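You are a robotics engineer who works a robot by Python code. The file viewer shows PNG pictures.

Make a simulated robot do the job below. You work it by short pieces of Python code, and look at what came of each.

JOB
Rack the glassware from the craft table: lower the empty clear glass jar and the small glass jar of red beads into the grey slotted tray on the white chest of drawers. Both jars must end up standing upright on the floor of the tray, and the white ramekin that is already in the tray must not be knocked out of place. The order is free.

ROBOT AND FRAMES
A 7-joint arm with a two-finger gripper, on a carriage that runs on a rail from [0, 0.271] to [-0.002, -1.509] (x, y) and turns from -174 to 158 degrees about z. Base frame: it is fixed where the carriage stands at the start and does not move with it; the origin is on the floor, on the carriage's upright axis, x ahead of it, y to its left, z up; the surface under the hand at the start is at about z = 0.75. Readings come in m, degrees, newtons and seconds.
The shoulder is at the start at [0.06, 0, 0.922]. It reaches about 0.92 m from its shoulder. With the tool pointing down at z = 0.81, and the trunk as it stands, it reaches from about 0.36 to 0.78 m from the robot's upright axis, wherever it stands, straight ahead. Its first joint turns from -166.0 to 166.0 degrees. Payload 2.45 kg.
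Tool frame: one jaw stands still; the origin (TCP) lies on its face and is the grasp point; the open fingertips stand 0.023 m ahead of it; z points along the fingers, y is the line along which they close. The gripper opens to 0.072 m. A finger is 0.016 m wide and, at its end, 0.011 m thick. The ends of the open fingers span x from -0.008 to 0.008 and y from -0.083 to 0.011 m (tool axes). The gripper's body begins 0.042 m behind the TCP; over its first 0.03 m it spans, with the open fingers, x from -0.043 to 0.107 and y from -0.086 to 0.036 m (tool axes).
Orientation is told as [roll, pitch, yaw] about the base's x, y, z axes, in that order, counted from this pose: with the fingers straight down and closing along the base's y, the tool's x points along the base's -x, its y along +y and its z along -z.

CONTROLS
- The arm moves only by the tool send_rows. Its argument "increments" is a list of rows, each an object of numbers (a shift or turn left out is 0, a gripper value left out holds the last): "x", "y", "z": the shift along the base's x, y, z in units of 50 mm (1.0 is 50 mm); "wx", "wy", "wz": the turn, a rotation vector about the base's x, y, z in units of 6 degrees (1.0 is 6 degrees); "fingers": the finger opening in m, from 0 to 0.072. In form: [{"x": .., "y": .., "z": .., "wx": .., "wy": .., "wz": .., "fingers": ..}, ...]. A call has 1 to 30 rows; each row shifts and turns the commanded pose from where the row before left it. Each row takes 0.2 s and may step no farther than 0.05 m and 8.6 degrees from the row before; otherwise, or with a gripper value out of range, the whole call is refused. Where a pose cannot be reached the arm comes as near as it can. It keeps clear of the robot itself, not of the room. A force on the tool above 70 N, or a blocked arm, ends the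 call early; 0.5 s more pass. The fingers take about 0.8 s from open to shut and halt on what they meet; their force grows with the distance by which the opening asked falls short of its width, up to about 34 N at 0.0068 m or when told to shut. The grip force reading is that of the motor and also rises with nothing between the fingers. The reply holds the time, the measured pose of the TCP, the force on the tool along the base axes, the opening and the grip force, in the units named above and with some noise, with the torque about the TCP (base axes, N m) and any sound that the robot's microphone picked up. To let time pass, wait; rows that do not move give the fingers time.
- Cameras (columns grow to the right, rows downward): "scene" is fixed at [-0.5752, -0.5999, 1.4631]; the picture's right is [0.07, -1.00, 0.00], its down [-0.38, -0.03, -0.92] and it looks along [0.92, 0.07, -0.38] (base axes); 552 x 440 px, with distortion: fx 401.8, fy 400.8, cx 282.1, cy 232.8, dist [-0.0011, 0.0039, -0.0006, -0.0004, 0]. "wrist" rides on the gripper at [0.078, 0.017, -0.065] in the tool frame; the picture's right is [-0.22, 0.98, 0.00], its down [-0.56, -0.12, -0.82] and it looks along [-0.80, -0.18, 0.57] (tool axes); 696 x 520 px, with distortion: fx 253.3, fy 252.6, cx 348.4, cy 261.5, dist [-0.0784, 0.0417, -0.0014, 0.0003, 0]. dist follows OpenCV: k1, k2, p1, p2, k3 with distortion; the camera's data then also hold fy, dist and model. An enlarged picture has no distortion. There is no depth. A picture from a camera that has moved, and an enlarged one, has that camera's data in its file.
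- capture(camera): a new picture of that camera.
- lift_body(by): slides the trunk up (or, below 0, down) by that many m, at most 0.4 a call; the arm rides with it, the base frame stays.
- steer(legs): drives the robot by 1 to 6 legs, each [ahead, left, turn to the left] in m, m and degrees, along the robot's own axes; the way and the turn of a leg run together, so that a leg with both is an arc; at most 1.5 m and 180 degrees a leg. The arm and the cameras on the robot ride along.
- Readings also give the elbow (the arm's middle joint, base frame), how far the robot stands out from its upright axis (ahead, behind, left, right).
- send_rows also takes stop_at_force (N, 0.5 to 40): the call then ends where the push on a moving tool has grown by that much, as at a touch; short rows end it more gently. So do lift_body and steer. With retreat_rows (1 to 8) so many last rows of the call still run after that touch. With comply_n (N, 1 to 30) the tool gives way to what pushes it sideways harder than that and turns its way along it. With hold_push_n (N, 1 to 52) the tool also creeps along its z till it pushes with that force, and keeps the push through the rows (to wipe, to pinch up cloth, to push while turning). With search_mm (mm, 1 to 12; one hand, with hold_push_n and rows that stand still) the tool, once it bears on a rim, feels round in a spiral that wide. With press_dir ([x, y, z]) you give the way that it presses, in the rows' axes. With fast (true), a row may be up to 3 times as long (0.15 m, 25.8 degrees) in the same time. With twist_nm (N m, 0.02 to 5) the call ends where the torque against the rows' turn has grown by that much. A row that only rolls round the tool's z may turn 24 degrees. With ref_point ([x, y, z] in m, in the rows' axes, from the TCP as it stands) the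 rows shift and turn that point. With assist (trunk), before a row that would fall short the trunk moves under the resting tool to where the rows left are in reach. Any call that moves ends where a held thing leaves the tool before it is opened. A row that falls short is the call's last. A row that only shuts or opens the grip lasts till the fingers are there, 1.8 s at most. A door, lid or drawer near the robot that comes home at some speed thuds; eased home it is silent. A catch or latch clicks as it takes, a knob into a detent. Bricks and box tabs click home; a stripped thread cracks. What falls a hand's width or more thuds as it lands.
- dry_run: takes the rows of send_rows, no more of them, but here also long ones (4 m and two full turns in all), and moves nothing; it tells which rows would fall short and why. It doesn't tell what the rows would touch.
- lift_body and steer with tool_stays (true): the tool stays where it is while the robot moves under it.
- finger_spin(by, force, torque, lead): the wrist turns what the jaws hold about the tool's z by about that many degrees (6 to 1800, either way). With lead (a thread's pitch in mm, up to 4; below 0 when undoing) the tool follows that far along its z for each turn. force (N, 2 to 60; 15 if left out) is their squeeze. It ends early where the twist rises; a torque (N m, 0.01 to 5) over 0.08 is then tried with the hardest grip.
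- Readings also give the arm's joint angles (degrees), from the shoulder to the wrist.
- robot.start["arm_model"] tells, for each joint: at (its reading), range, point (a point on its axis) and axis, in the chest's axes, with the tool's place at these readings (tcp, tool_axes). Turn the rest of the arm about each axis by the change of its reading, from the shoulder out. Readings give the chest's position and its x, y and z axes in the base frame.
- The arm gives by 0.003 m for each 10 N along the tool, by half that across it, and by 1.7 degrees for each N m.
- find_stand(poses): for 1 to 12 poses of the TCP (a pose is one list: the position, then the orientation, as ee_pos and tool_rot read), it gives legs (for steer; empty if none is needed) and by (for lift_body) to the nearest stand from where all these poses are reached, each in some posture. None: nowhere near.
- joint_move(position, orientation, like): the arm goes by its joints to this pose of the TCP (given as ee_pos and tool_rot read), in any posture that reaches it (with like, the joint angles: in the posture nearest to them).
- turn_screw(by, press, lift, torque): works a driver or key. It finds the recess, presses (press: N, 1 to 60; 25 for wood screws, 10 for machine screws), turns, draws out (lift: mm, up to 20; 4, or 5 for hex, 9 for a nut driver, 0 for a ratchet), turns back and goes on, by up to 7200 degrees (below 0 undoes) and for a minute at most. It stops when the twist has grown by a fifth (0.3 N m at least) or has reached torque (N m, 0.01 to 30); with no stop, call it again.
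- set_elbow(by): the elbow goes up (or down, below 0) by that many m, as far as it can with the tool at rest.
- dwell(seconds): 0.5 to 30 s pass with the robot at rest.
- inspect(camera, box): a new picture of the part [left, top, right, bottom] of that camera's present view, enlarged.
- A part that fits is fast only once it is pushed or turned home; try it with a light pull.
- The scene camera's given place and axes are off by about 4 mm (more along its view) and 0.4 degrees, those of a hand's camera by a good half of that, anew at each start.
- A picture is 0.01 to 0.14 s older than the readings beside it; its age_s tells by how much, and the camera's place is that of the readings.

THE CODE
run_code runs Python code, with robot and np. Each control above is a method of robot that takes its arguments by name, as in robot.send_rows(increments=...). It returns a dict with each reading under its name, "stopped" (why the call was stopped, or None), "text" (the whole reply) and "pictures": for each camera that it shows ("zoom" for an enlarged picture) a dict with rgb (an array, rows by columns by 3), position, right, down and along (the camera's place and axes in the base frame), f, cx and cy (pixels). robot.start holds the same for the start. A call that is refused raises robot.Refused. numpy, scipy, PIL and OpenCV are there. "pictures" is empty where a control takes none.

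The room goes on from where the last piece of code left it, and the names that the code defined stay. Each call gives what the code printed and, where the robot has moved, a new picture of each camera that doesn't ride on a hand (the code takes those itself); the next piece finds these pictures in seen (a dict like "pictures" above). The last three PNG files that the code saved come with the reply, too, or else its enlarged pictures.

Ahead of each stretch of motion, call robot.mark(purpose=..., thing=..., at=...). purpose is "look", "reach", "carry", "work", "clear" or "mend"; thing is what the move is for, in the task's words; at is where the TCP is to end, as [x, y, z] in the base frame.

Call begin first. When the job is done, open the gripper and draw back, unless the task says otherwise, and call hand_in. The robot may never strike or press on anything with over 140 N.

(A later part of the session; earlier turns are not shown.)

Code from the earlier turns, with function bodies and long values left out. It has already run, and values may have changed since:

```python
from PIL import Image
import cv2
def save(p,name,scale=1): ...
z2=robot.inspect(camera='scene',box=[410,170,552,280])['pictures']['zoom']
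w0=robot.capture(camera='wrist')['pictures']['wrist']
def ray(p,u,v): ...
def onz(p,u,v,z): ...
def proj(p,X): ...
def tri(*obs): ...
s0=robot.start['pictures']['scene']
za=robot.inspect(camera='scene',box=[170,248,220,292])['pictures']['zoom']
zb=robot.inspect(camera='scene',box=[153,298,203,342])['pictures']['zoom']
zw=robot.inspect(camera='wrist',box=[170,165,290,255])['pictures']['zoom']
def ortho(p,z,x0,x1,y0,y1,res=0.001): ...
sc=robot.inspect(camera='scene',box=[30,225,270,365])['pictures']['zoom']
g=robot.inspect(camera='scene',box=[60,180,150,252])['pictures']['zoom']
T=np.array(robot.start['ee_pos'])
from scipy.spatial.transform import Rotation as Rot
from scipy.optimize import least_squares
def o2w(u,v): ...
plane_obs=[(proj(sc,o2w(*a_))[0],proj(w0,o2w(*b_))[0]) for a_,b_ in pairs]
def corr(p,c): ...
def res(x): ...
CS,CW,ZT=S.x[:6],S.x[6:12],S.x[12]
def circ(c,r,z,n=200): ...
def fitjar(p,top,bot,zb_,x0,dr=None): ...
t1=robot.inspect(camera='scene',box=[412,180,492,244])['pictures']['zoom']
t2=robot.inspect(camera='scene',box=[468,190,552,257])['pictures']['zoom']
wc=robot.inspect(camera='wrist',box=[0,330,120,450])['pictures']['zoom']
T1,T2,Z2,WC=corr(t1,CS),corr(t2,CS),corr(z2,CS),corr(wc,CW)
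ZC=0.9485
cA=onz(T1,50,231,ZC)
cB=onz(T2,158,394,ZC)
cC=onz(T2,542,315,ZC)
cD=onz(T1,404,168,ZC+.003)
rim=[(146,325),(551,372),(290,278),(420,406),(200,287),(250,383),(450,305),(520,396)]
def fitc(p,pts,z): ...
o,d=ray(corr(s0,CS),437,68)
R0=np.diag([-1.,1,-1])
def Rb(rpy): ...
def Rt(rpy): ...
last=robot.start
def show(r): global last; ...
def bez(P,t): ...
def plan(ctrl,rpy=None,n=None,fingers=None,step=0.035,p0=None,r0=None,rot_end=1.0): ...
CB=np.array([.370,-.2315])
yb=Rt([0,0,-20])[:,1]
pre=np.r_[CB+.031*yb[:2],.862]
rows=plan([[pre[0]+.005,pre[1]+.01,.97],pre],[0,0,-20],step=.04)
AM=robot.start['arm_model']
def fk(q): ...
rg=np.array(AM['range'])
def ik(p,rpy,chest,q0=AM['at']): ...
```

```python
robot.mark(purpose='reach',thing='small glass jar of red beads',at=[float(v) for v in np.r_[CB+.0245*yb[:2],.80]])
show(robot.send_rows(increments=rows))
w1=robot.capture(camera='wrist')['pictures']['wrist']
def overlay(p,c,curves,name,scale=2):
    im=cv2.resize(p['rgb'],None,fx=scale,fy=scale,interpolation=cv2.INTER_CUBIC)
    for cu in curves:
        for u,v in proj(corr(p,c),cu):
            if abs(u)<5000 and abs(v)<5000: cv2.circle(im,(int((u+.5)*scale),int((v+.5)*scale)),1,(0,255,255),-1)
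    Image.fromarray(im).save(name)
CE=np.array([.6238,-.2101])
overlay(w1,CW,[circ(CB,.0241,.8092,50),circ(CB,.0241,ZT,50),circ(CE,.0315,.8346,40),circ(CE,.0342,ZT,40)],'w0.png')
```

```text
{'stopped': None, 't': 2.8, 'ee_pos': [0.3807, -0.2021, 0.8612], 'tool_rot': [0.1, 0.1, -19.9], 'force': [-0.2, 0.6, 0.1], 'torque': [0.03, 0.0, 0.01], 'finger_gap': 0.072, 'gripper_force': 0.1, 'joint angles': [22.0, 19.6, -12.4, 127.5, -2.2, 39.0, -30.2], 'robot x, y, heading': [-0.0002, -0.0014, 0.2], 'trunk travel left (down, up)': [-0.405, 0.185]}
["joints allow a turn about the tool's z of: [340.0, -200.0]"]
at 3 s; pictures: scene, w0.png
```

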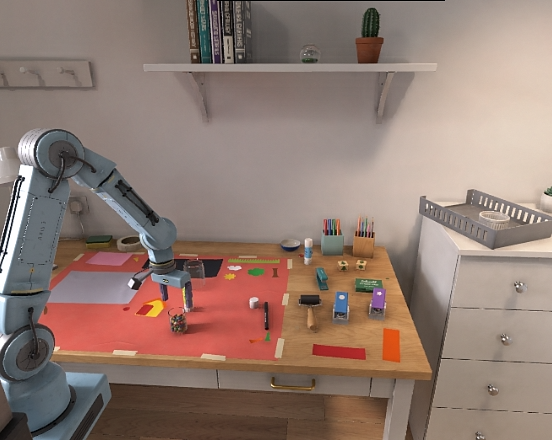

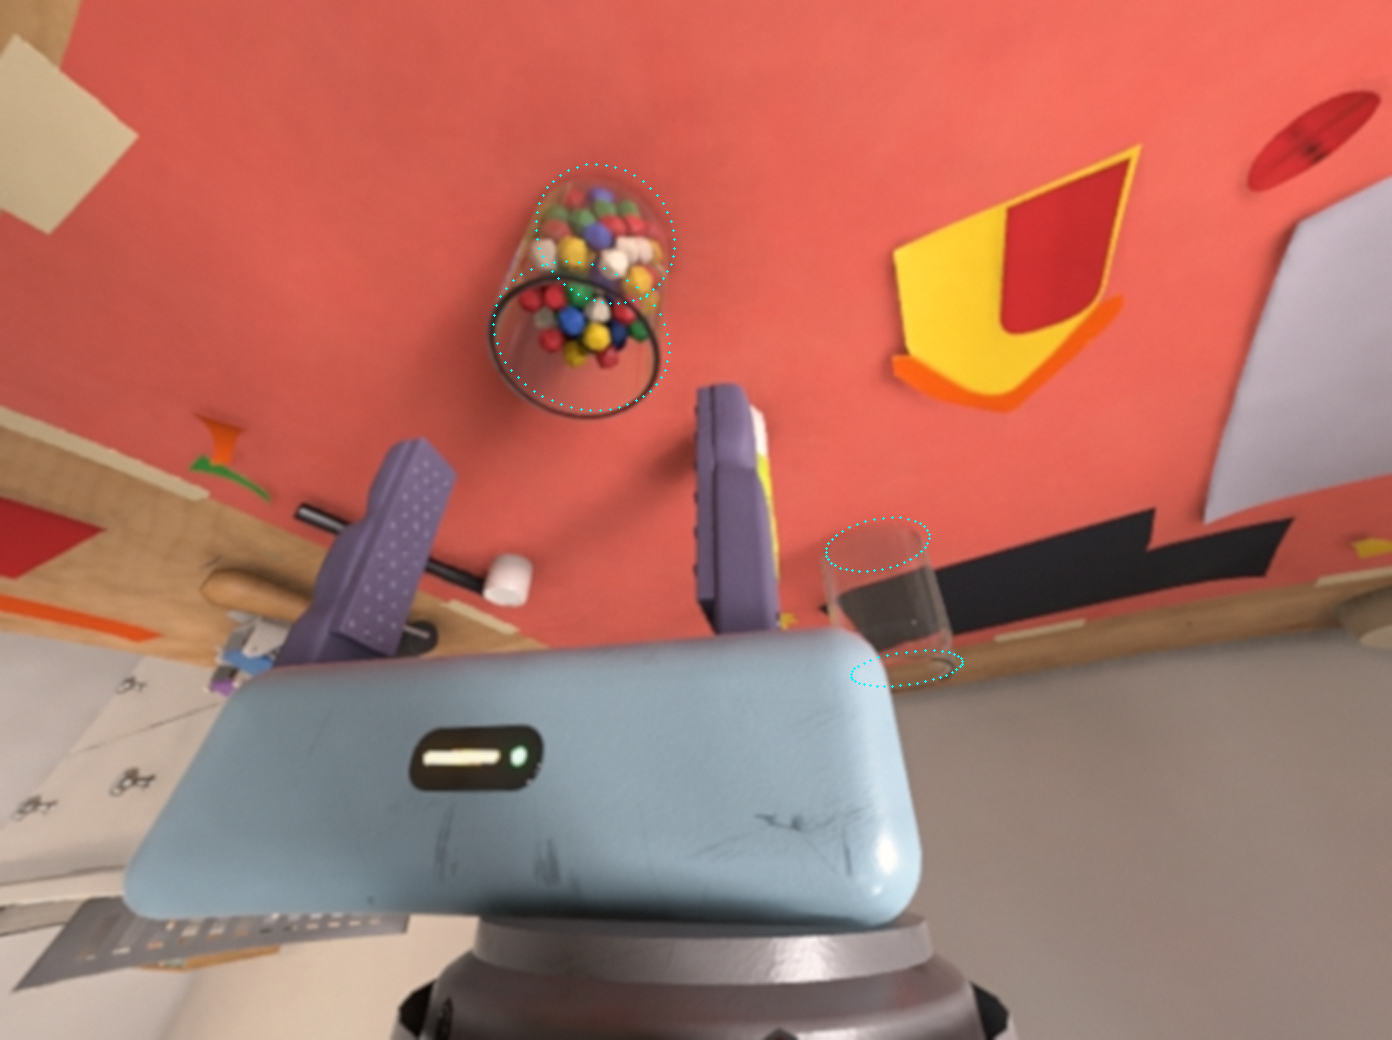

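```python
P1=np.array(last['ee_pos']);RP1=last['tool_rot']
wb=robot.inspect(camera='wrist',box=[170,80,390,245])['pictures']['zoom']
we=robot.inspect(camera='wrist',box=[390,250,510,350])['pictures']['zoom']
g1=robot.inspect(camera='scene',box=[145,275,220,340])['pictures']['zoom']
def tips(P,rpy,gap=.072): return np.array([P+Rt(rpy)@[x,y,.023] for x in(-.008,.008) for y in(-gap-.011,-gap,0,.011)])
overlay(wb,CW,[tips(P1,RP1)],'z1.png');overlay(we,CW,[],'z2.png');overlay(g1,CS,[tips(P1,RP1)],'w0.png')
```

```text
at 3 s; pictures: z1.png, z2.png, w0.png
```

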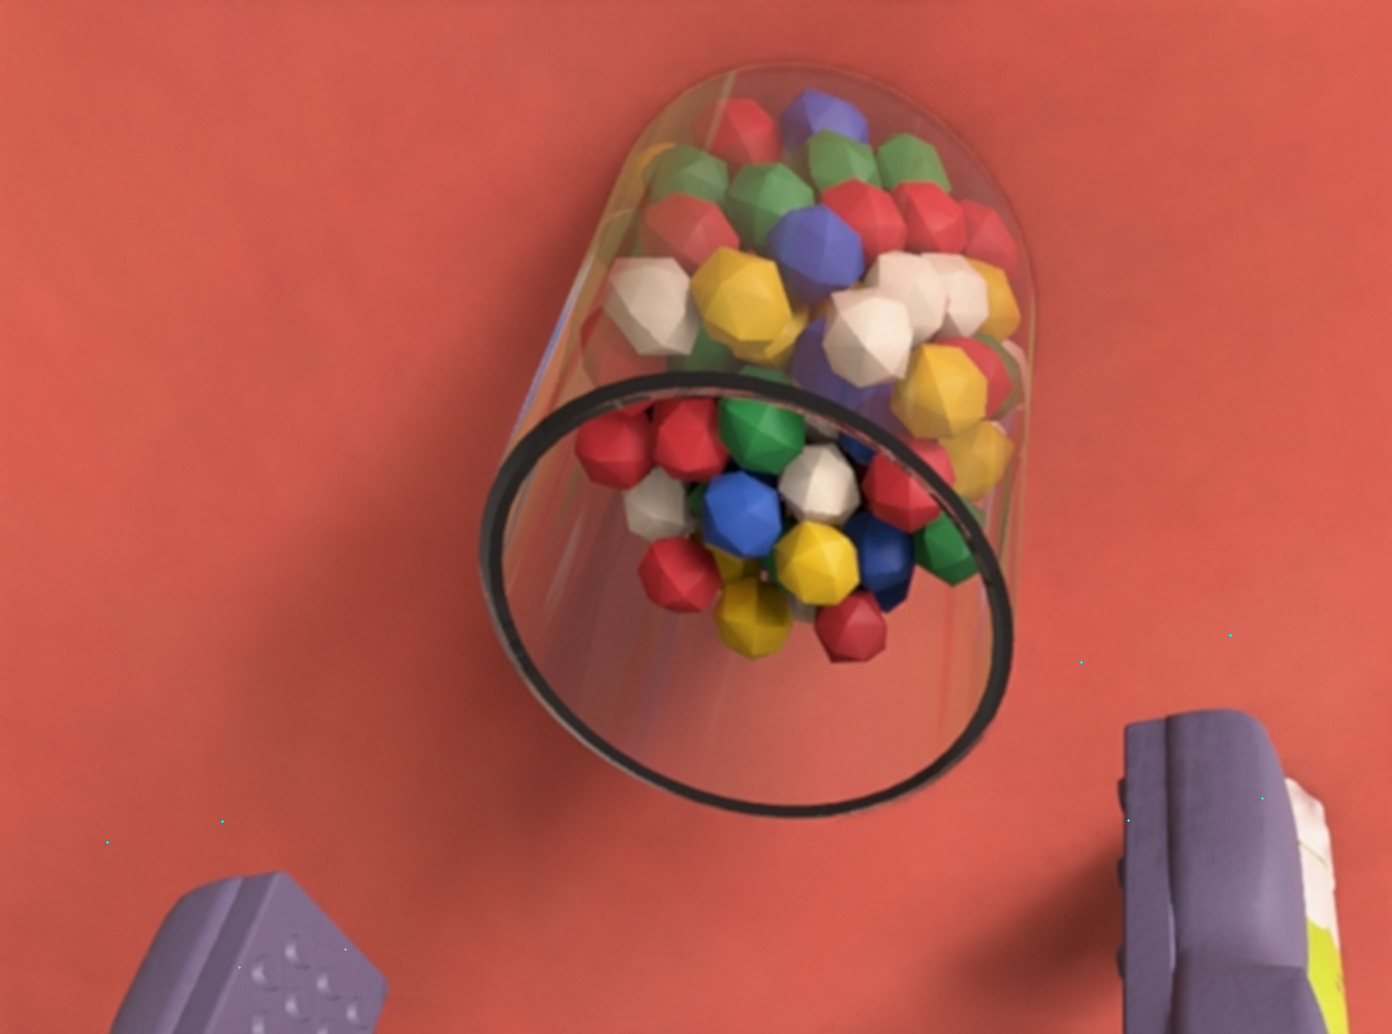

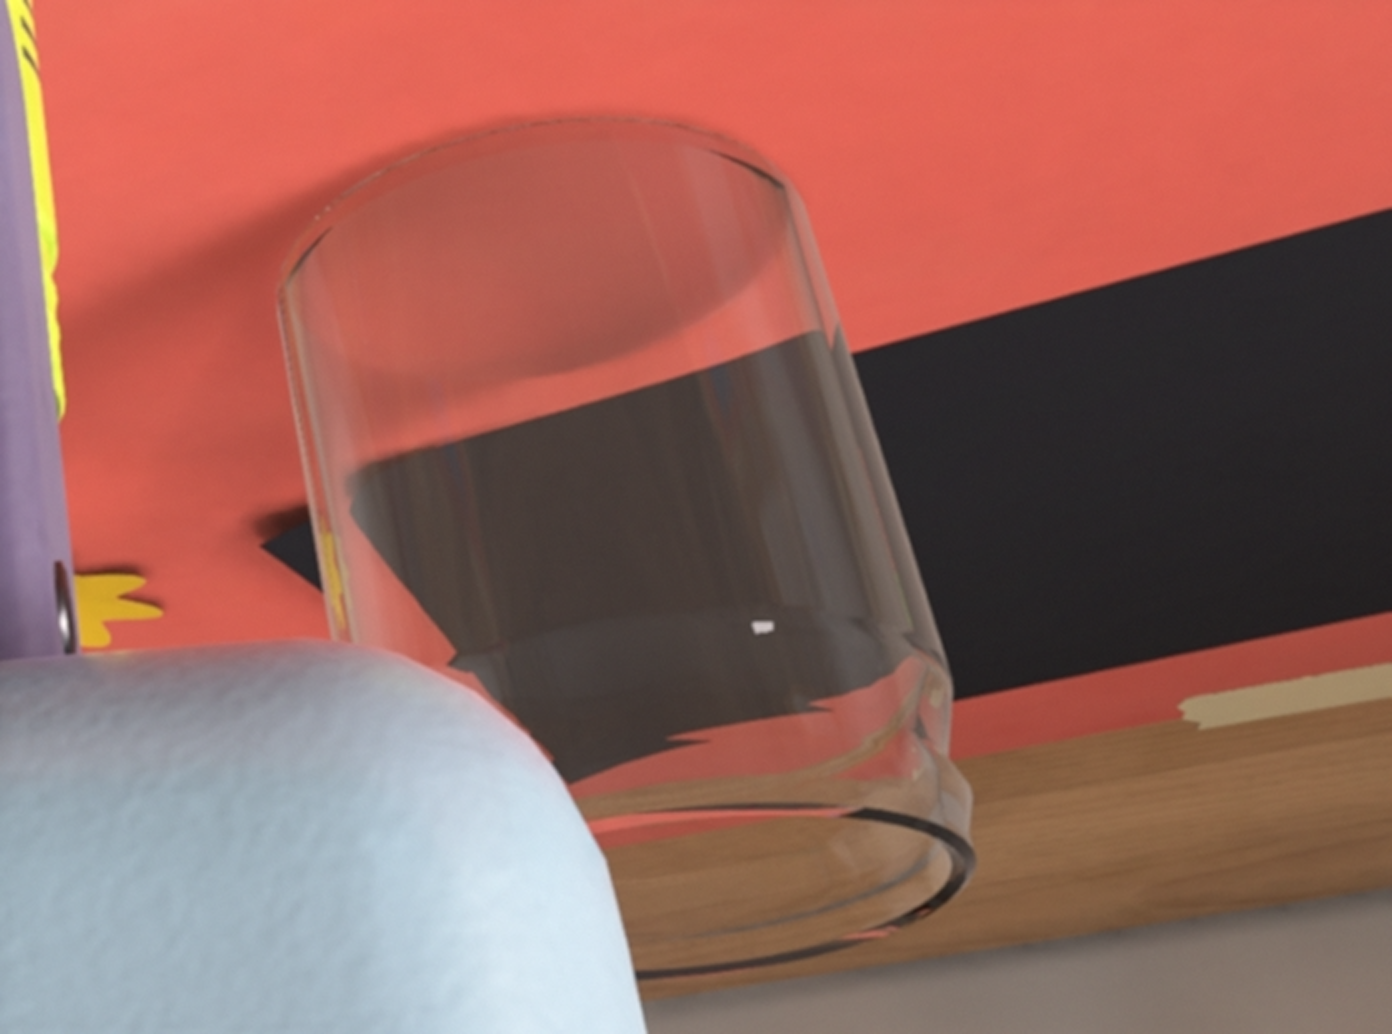

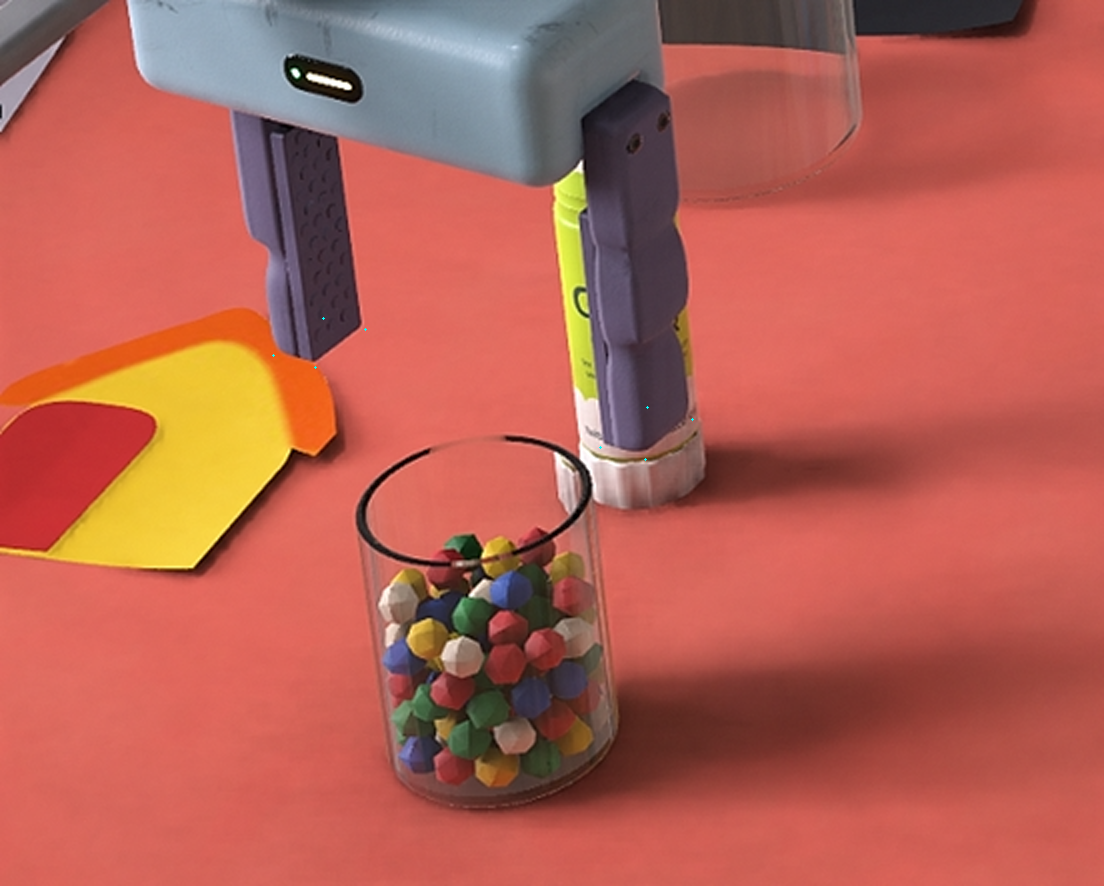

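```python
H=lambda L:(np.array(L,float)-.5)/2
# (picture, 's' or wrist-view index)
tipsO=[(g,'s',T,[0,0,0],(1,-1),H((800,750))),(g,'s',T,[0,0,0],(1,0),H((505,742))),(g,'s',T,[0,0,0],(-1,0),H((537,717))),
 (g1,'s',P1,RP1,(1,0),H((313,361))),(g1,'s',P1,RP1,(-1,0),H((361,326))),(g1,'s',P1,RP1,(1,-1),H((604,443))),
 (wb,'w',P1,RP1,(1,0),H((1126,725))),(wb,'w',P1,RP1,(1,-1),H((285,872))),(wb,'w',P1,RP1,(-1,-1),H((388,985)))]
ptsO=[[(sc,'s',a_),(w0,0,b_)] for a_,b_ in plane_obs]
for i,uv in {0:(1314,141),1:(1297,223),3:(1040,630),5:(1154,509),7:(894,252),8:(1010,412)}.items(): ptsO[i].append((w1,1,H(uv)))
circO=[('bt',zb,'s',H([(354,300),(703,250),(575,180),(500,376),(400,229),(660,322),(400,357),(660,200)])),
 ('bb',zb,'s',H([(408,680),(545,730),(742,612),(680,697),(460,720),(725,660)])),
 ('bt',wb,1,H([(479,550),(520,440),(600,389),(700,371),(800,386),(900,437),(980,527),(1014,640),(985,735),(900,798),(790,818),(680,799),(580,745),(510,662)])),
 ('bb',wb,1,H([(630,155),(680,97),(735,70),(800,62),(880,81),(950,127),(1005,195),(1034,280)])),
 ('et',za,'s',H([(329,320),(704,276),(590,215),(440,383),(400,243),(640,347),(365,368),(670,234)])),
 ('et',we,1,H([(975,858),(930,818),(860,807),(780,802),(680,808),(940,905),(860,942),(760,966),(650,979)])),
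 ('et',zw,0,np.array([(412,425),(395,458),(350,474),(395,383),(345,346),(200,313),(165,325)],float))]
silO=[(za,'s',H([(322,430),(353,690),(733,390),(758,700)])),(we,1,H([(279,310),(332,635),(805,210),(945,660)])),(zw,0,np.array([(255,103),(170,270),(495,220),(445,385)],float))]
def cam(p,k,x):
    if k=='s': return corr(p,x[:6])
    q=corr(p,x[6:12])
    return q if k=='w' else corr(q,x[25+6*k:31+6*k])
def res2(x):
    z=x[12];bj=x[13:17];ej=x[17:22];tp=x[22:25]
    r=list(x[:3]/[.004,.004,.007])+list(x[3:6]/np.radians(.4))+list(x[6:9]/.0025)+list(x[9:12]/np.radians(.25))+[(z-.75)/.006]+list(tp/[.0005,.0004,.001])
    for k in range((len(x)-25)//6): r+=list(x[25+6*k:28+6*k]/.0005)+list(x[28+6*k:31+6*k]/np.radians(.12))
    for p,k,P,rp,(sx,sy),uv in tipsO:
        X=P+Rt(rp)@[sx*(.008+tp[0]),tp[1] if sy==0 else -.072-tp[1],.023+tp[2]]
        q=cam(p,k,x);r+=list((proj(q,X)[0]-uv)/p['f']*np.linalg.norm(X-q['position'])/(.0007 if k=='s' else .0003))
    for i,ob in enumerate(ptsO):
        qs=[(cam(p,k,x),*uv) for p,k,uv in ob];X,_=tri(*qs)
        for q,u,v in qs: r+=list((proj(q,X)[0]-[u,v])/q['f']*np.linalg.norm(X-q['position'])/.0012)
        r.append((X[2]-z-.0007)/.0015)
    for n,p,k,U in circO:
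        q=cam(p,k,x);j=bj if n[0]=='b' else ej;zz=j[2] if n[1]=='t' else z+.0005
        r+=[(np.linalg.norm(onz(q,u,v,zz)[:2]-j[:2])-j[3])/(.0003 if np.linalg.norm(q['position'][:2]-j[:2])<.2 else .0009) for u,v in U]
    for p,k,U in silO:
        q=cam(p,k,x)
        for u,v in U:
            o,d=ray(q,u,v);d=d[:2]/np.linalg.norm(d[:2]);e=ej[:2]-o[:2]
            r.append((abs(e[0]*d[1]-e[1]*d[0])-ej[4])/.0005)
    return np.array(r)
x0=np.r_[CS,np.zeros(6),.75,.37,-.2315,.809,.024,.624,-.21,.835,.0315,.034,np.zeros(3),np.zeros(12)]
S=least_squares(res2,x0,x_scale=.003,loss='soft_l1');X=S.x
CS,CW,ZT=X[:6],X[6:12],X[12]
print(CS[:3],np.degrees(CS[3:]),CW[:3],np.degrees(CW[3:]),ZT);print(X[13:17],X[17:22],X[22:25]);print(S.fun.round(1))
```

```text
[ 0.0016 -0.0039  0.    ] [-0.7628  0.0699  0.1436] [ 0.0009 -0.001  -0.0079] [ 0.0671 -0.024  -0.1034] 0.7504108010477143
[ 0.3648 -0.2333  0.8111  0.0241] [ 0.6171 -0.2127  0.8367  0.0313  0.0341] [-0.0005  0.0007  0.0003]
[ 0.4 -1.   0.  -1.9  0.2  0.4  0.4 -0.4 -3.2  0.3 -0.1 -0.4  0.1 -1.
  1.7  0.3 -0.2  1.2 -0.3 -1.7 -0.5 -0.9  0.4  0.  -0.   0.6  0.3  0.5
  0.4 -0.3  0.2 -0.5 -0.7 -0.5  0.4  0.2 -0.1 -0.  -0.2 -0.3 -0.5 -0.3
 -0.3 -0.   0.8 -0.2 -0.1 -0.2  0.1 -0.4 -1.4  0.8 -0.5  0.3  0.3 -0.1
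  0.   1.1 -0.1  0.3 -0.2  0.4 -0.2  0.4  0.4 -0.3  0.7  0.7 -0.4 -1.
  1.4 -1.6  0.1 -0.2  0.  -0.3 -0.3  0.5  0.  -0.1  0.   0.7 -0.2 -0.8
  0.2 -0.1  0.  -0.1  0.9 -0.2 -0.2  0.3  0.4 -0.4 -0.1  0.3  0.2  0.3
 -0.2  0.1  0.5 -0.   0.2  0.2 -0.1  0.4 -0.1  0.7 -0.5 -0.5 -0.3  0.2
 -0.3 -0.3  1.1  0.2  0.8 -0.1  0.2 -0.4  0.   0.7  0.9 -0.  -0.   0.
 -1.3 -1.1  0.3  1.4  0.3 -0.  -0.4 -0.6 -0.4 -0.2 -0.2  0.2  0.3 -0.3
 -0.  -0.1  0.4  0.  -0.9  1.4  0.5 -0.4  0.5 -0.3  0.  -0.  -0.7 -0.
  0.3  0.6 -0.5 -0.7 -0.6  0.3 -0.3  0.6  0.6  0.  -0.7  0.4 -0.4 -0.3
 -0.1 -0.  -0.2 -0.5  0.4  0.4  1.6]
at 3 s; pictures: none, as the robot has not moved
```

```python
CB=np.array([.3653,-.2332])
gp=np.r_[CB+.0243*yb[:2],.803]
robot.mark(purpose='reach',thing='small glass jar of red beads',at=gp.tolist())
rows=plan([np.r_[CB+.030*yb[:2],.835],np.r_[CB+.029*yb[:2],.803],gp],[0,0,-20],n=6,fingers=.064)
rows+=[{'fingers':.0435},{}]
show(robot.send_rows(increments=rows))
w2=robot.capture(camera='wrist')['pictures']['wrist'];save(w2,'w0.png')
save(robot.inspect(camera='scene',box=[145,275,220,340])['pictures']['zoom'],'z1.png')
```

```text
{'stopped': None, 't': 5.3, 'ee_pos': [0.3728, -0.2109, 0.8035], 'tool_rot': [-0.2, -0.3, -19.9], 'force': [0.1, 0.5, 0.5], 'torque': [0.02, -0.02, -0.04], 'finger_gap': 0.0468, 'gripper_force': 16.8, 'joint angles': [25.8, 26.8, -9.9, 130.5, 4.1, 26.9, -31.5], 'robot x, y, heading': [-0.0002, -0.0014, 0.2], 'trunk travel left (down, up)': [-0.405, 0.185]}
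['mean force: [-0.39, -0.36, 0.21]', "joints allow a turn about the tool's z of: [340.0, -200.0]"]
at 7 s; pictures: scene, w0.png, z1.png
```

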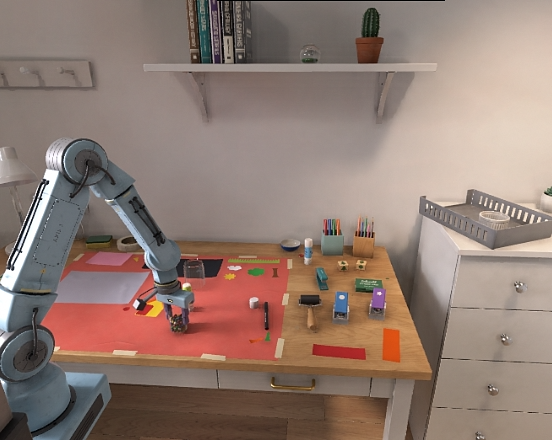

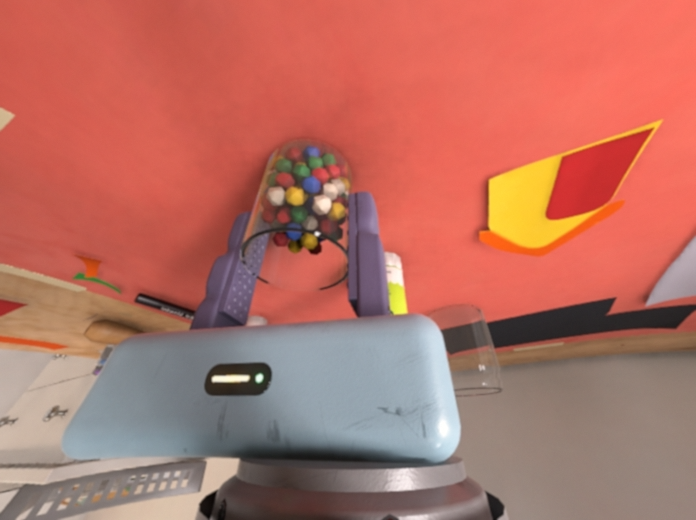

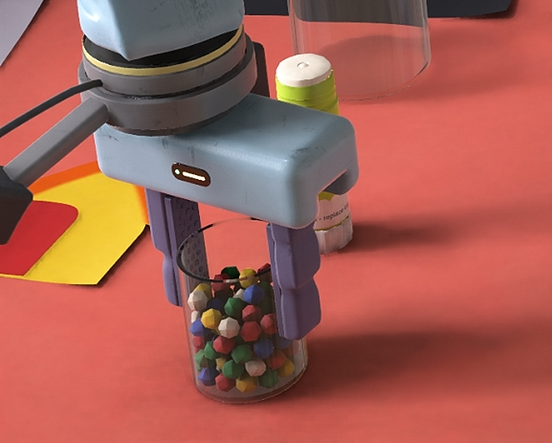

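```python
P2=np.array(last['ee_pos']);RP2=last['tool_rot']
wb2=robot.inspect(camera='wrist',box=[190,125,430,305])['pictures']['zoom']
we2=robot.inspect(camera='wrist',box=[400,295,540,400])['pictures']['zoom']
cj=(P2+Rt(RP2)@[0,-.0234,0])[:2]
overlay(wb2,CW,[circ(cj,.0241,.8111,90),circ(cj,.0241,ZT,90)],'z1.png')
CE=X[17:19]
overlay(we2,CW,[circ(CE,.0313,.8367,90),circ(CE,.0341,ZT,90)],'z2.png')
```

```text
at 12 s; pictures: z1.png, z2.png
```

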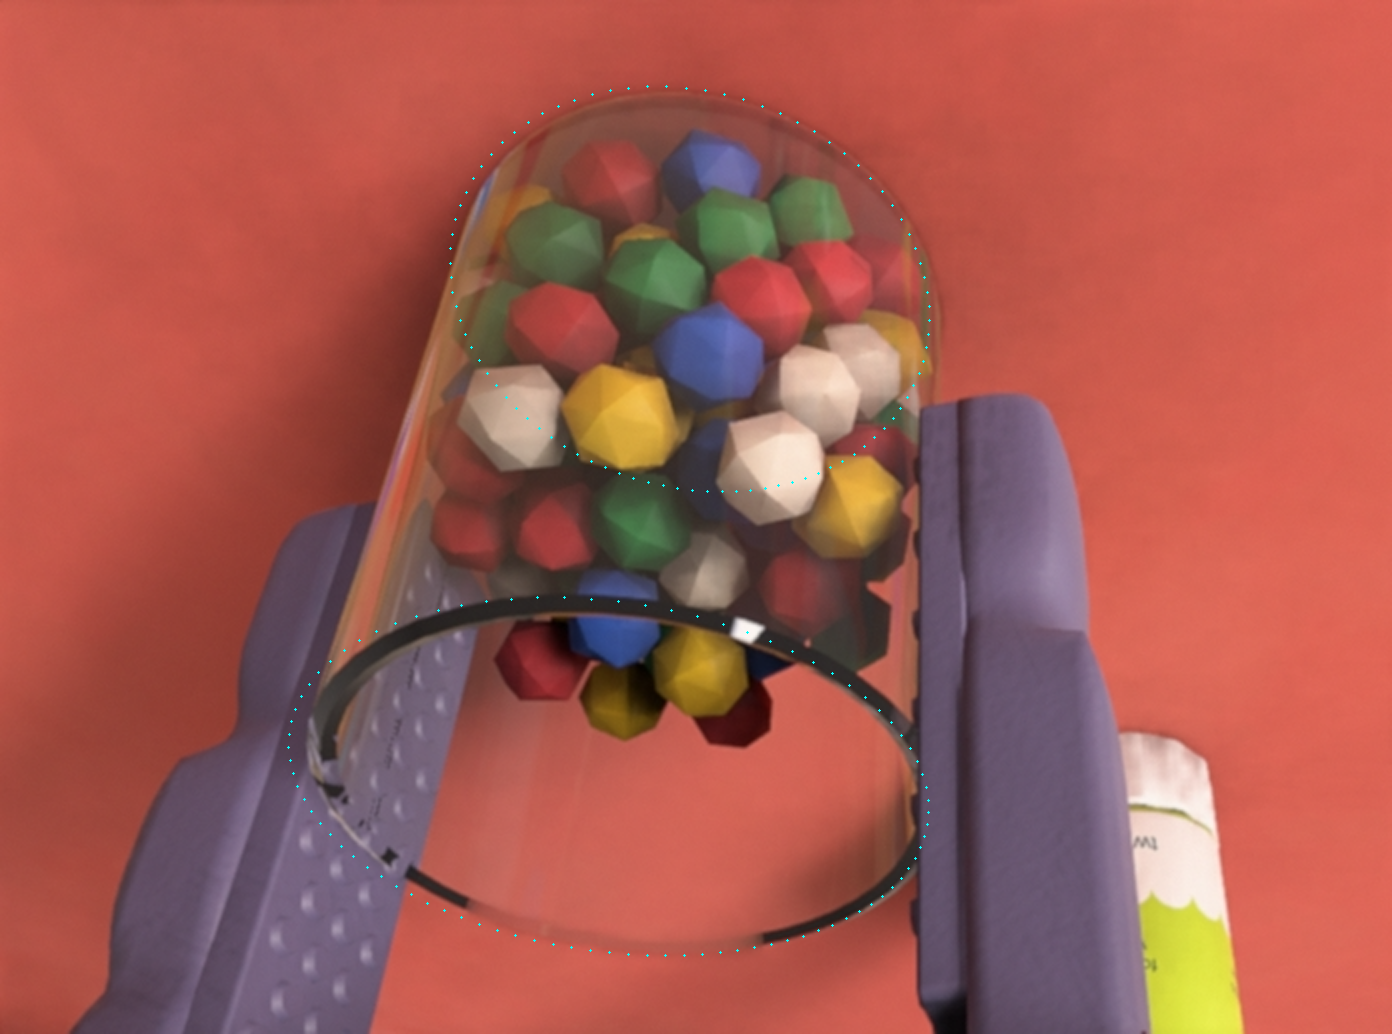

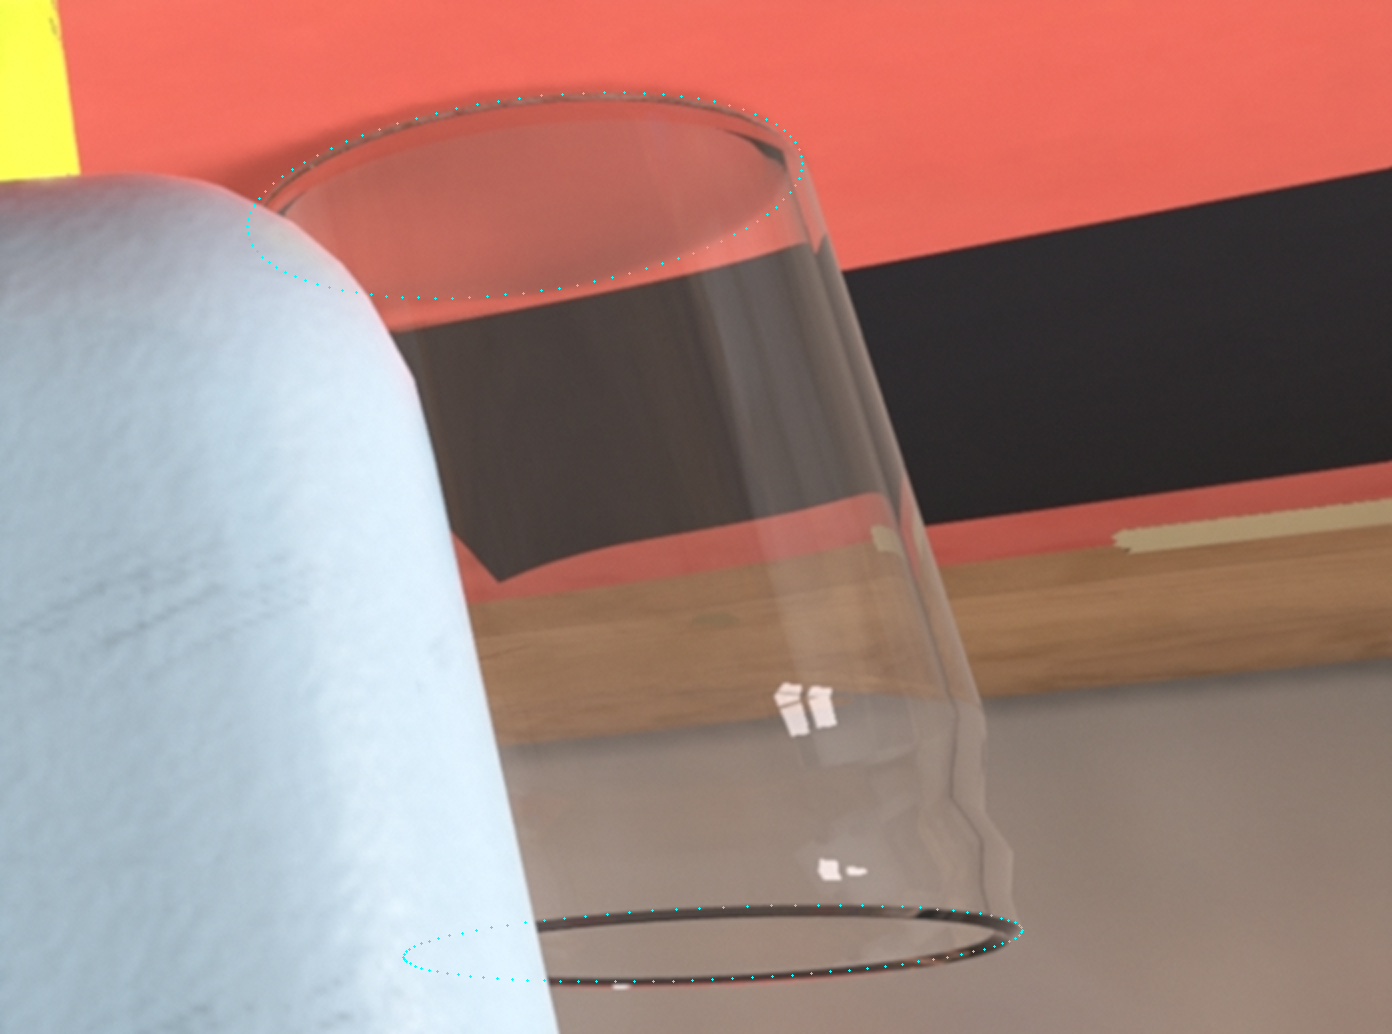

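```python
T1,T2,Z2,WC=corr(t1,CS),corr(t2,CS),corr(z2,CS),corr(wc,CW)
cc=tri((T1,48,228),(WC,16,192));print('tray corner',cc)
print('tray near top corner',tri((T2,183,267),(corr(w1,CW),8,495)))
assert cc[0][2]<.965
robot.mark(purpose='carry',thing='small glass jar of red beads',at=[.63,-1.15,1.005])
show(robot.lift_body(by=.18))
assert last['stopped'] is None and last['finger_gap']>.045
p=np.array(last['ee_pos'])
rows=plan([[p[0]+.06,p[1]+.03,1.10],[.59,-.11,1.115]],[0,0,-20],step=.04)
d=robot.dry_run(increments=rows)['text'];print(d)
assert 'every row is in reach' in d
show(robot.send_rows(increments=rows))
w3=robot.capture(camera='wrist')['pictures']['wrist'];save(w3,'w0.png')
```

```text
tray corner (array([ 0.8523, -1.0059,  0.9488]), [0.0008469497216748614, 0.0008469497216746839])
tray near top corner (array([ 0.5459, -1.1446,  1.0121]), [0.00020979124196558217, 0.0002097912419659349])
{'stopped': None, 't': 15.0, 'ee_pos': [0.3736, -0.2111, 0.9837], 'tool_rot': [-0.2, -0.3, -19.9], 'force': [0.9, 0.7, -0.8], 'torque': [0.05, -0.03, 0.02], 'finger_gap': 0.0465, 'gripper_force': 16.2, 'joint angles': [25.8, 26.9, -9.8, 130.5, 4.2, 26.8, -31.6], 'robot x, y, heading': [-0.0002, -0.0014, 0.2], 'trunk travel left (down, up)': [-0.585, 0.005]}
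every row is in reach
{'stopped': None, 't': 18.5, 'ee_pos': [0.59, -0.1106, 1.1158], 'tool_rot': [0.1, 0.2, -20.1], 'force': [-0.7, -0.1, -1.3], 'torque': [0.04, -0.03, -0.02], 'finger_gap': 0.0465, 'gripper_force': 16.0, 'joint angles': [4.6, 31.6, -10.8, 89.3, -12.7, 70.4, -16.6], 'robot x, y, heading': [-0.0002, -0.0014, 0.2], 'trunk travel left (down, up)': [-0.585, 0.005]}
["joints allow a turn about the tool's z of: [290.0, -180.0]"]
at 19 s; pictures: scene, w0.png
```

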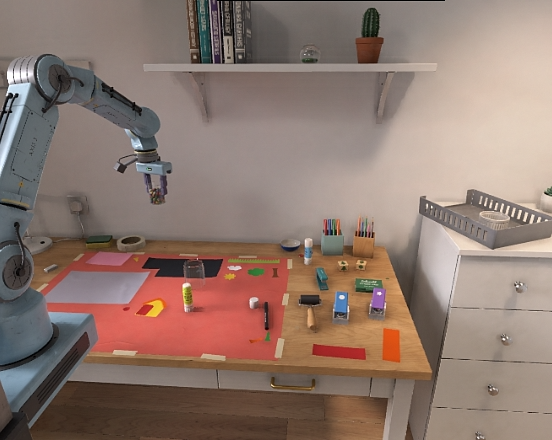

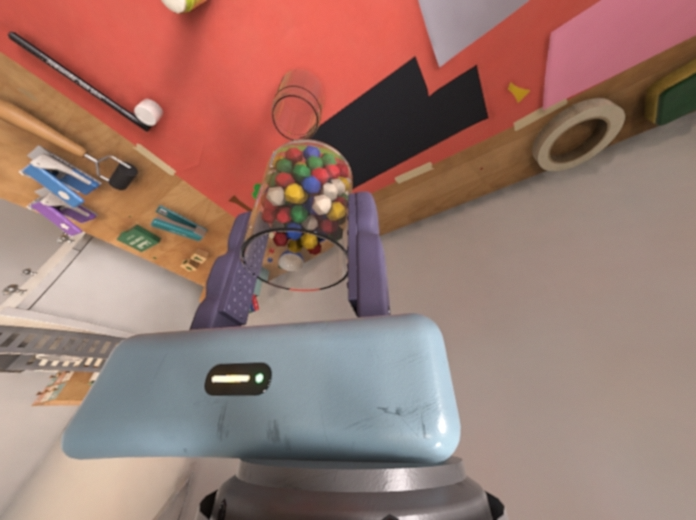

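```python
we3=robot.inspect(camera='wrist',box=[240,60,360,150])['pictures']['zoom']
S0=corr(s0,CS);S1=dict(S0);S1['position']=S0['position']+[0,0,.18]
pc=tri((S1,105,375),(S0,93,314));print(pc)
print(onz(S0,431,372,ZT),onz(S0,100,356,ZT))
if pc[0][0]<.2:
    show(robot.steer(legs=[[-.0047,-1.03,0]]))
    w4=robot.capture(camera='wrist')['pictures']['wrist'];save(w4,'w0.png',2)
```

```text
(array([ 0.1731, -0.1071,  0.9287]), [0.0017582856083305349, 0.0017582856083304256])
[ 0.2367 -0.9156  0.7504] [ 0.2373 -0.0603  0.7504]
{'stopped': None, 't': 29.9, 'ee_pos': [0.589, -1.1547, 1.116], 'tool_rot': [0.1, 0.2, -20.2], 'force': [0.1, -0.8, -0.7], 'torque': [0.05, 0.0, 0.01], 'finger_gap': 0.0465, 'gripper_force': 16.0, 'joint angles': [4.7, 31.7, -10.8, 89.2, -12.8, 70.5, -16.7], 'robot x, y, heading': [-0.0018, -1.045, -0.1], 'trunk travel left (down, up)': [-0.585, 0.005]}
at 31 s; pictures: scene, w0.png
```

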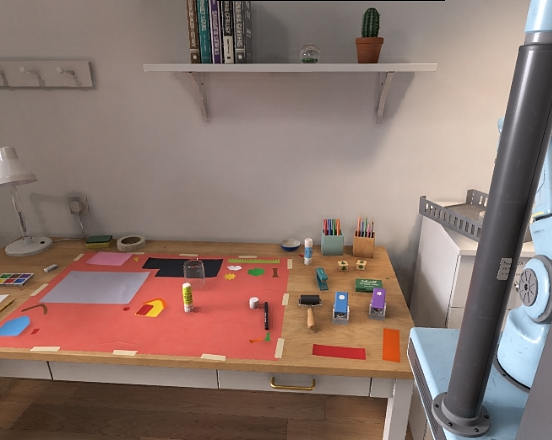

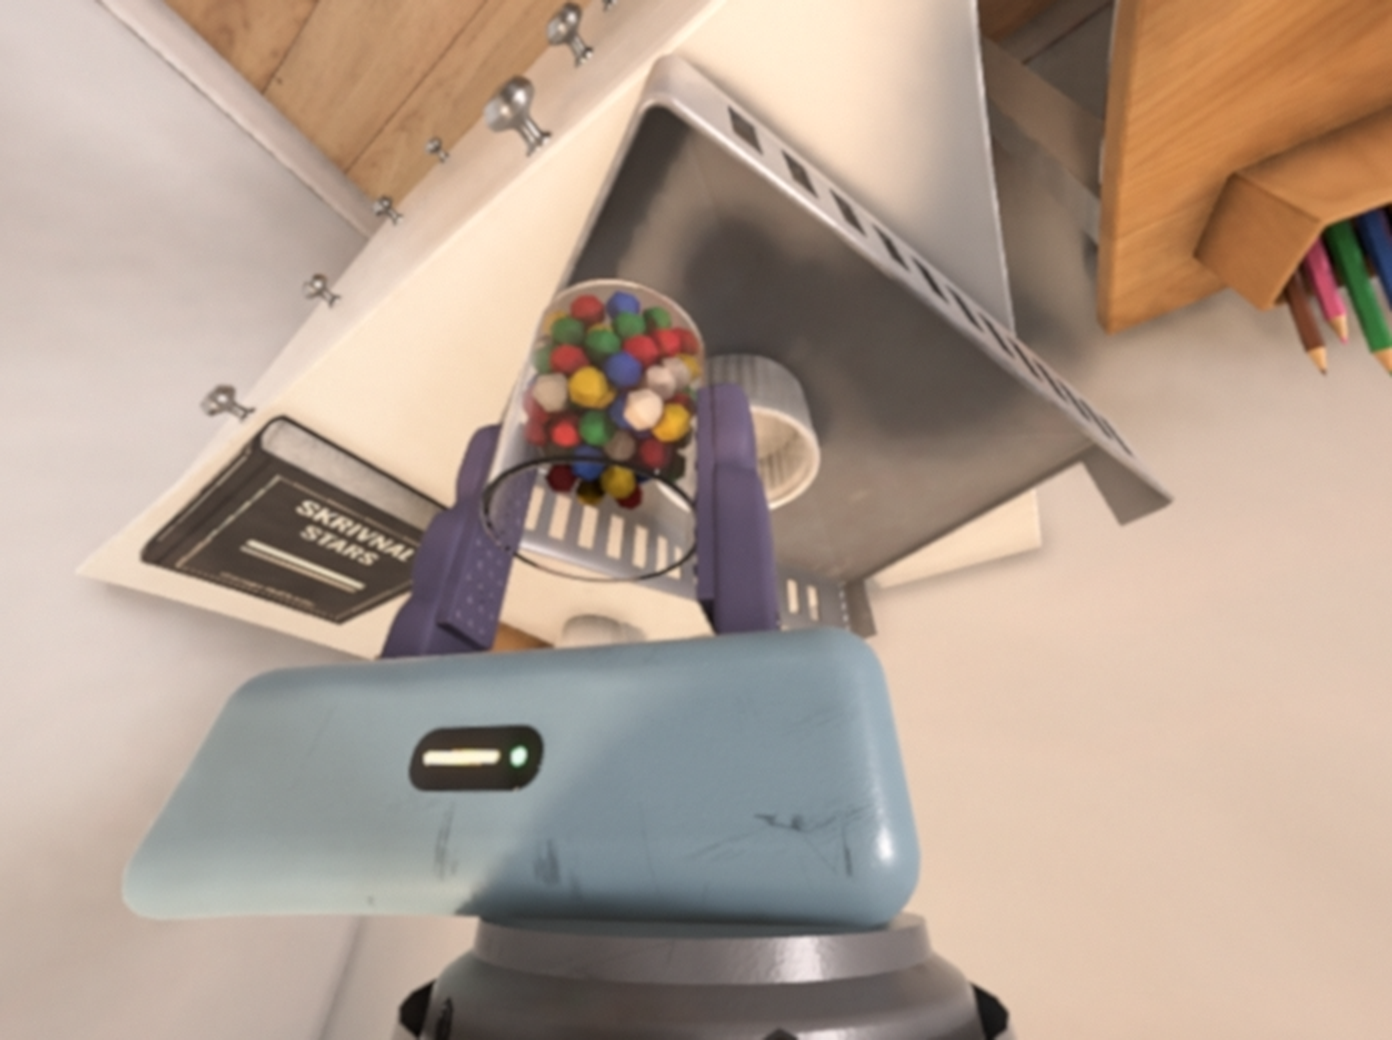

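```python
W4=corr(w4,CW)
print('B top',tri((T2,183,267),(W4,*H((652,100)))))
print('A top',tri((T1,56,116),(W4,*H((1170,499)))))
print('A lip top',tri((T1,96,107),(W4,*H((1121,525)))))
print('D lip floor',tri((T1,370,160),(W4,*H((866,578)))))
print('D lip top',tri((T1,383,68),(W4,*H((877,635)))))
wr=robot.inspect(camera='wrist',box=[300,165,430,262])['pictures']['zoom']
overlay(wr,CW,[],'z1.png')
A=ortho(W4,1.012,0.5,1.0,-1.42,-.97,0.0006);B=ortho(W4,.952,0.5,1.0,-1.42,-.97,0.0006)
Image.fromarray(np.hstack([A,B])).save('z2.png')
```

```text
B top (array([ 0.5459, -1.1434,  1.0119]), [0.0012229493350273477, 0.0012229493350272424])
A top (array([ 0.8472, -1.0004,  1.0141]), [9.192998338939501e-06, 9.192998338853655e-06])
A lip top (array([ 0.8594, -1.0237,  1.0158]), [0.00022055032728560825, 0.00022055032728582642])
D lip floor (array([ 0.9263, -1.1948,  0.968 ]), [0.0011953791017481786, 0.0011953791017480313])
D lip top (array([ 0.9379, -1.1976,  1.0173]), [0.0008562927907556747, 0.000856292790756201])
at 35 s; pictures: z1.png, z2.png
```

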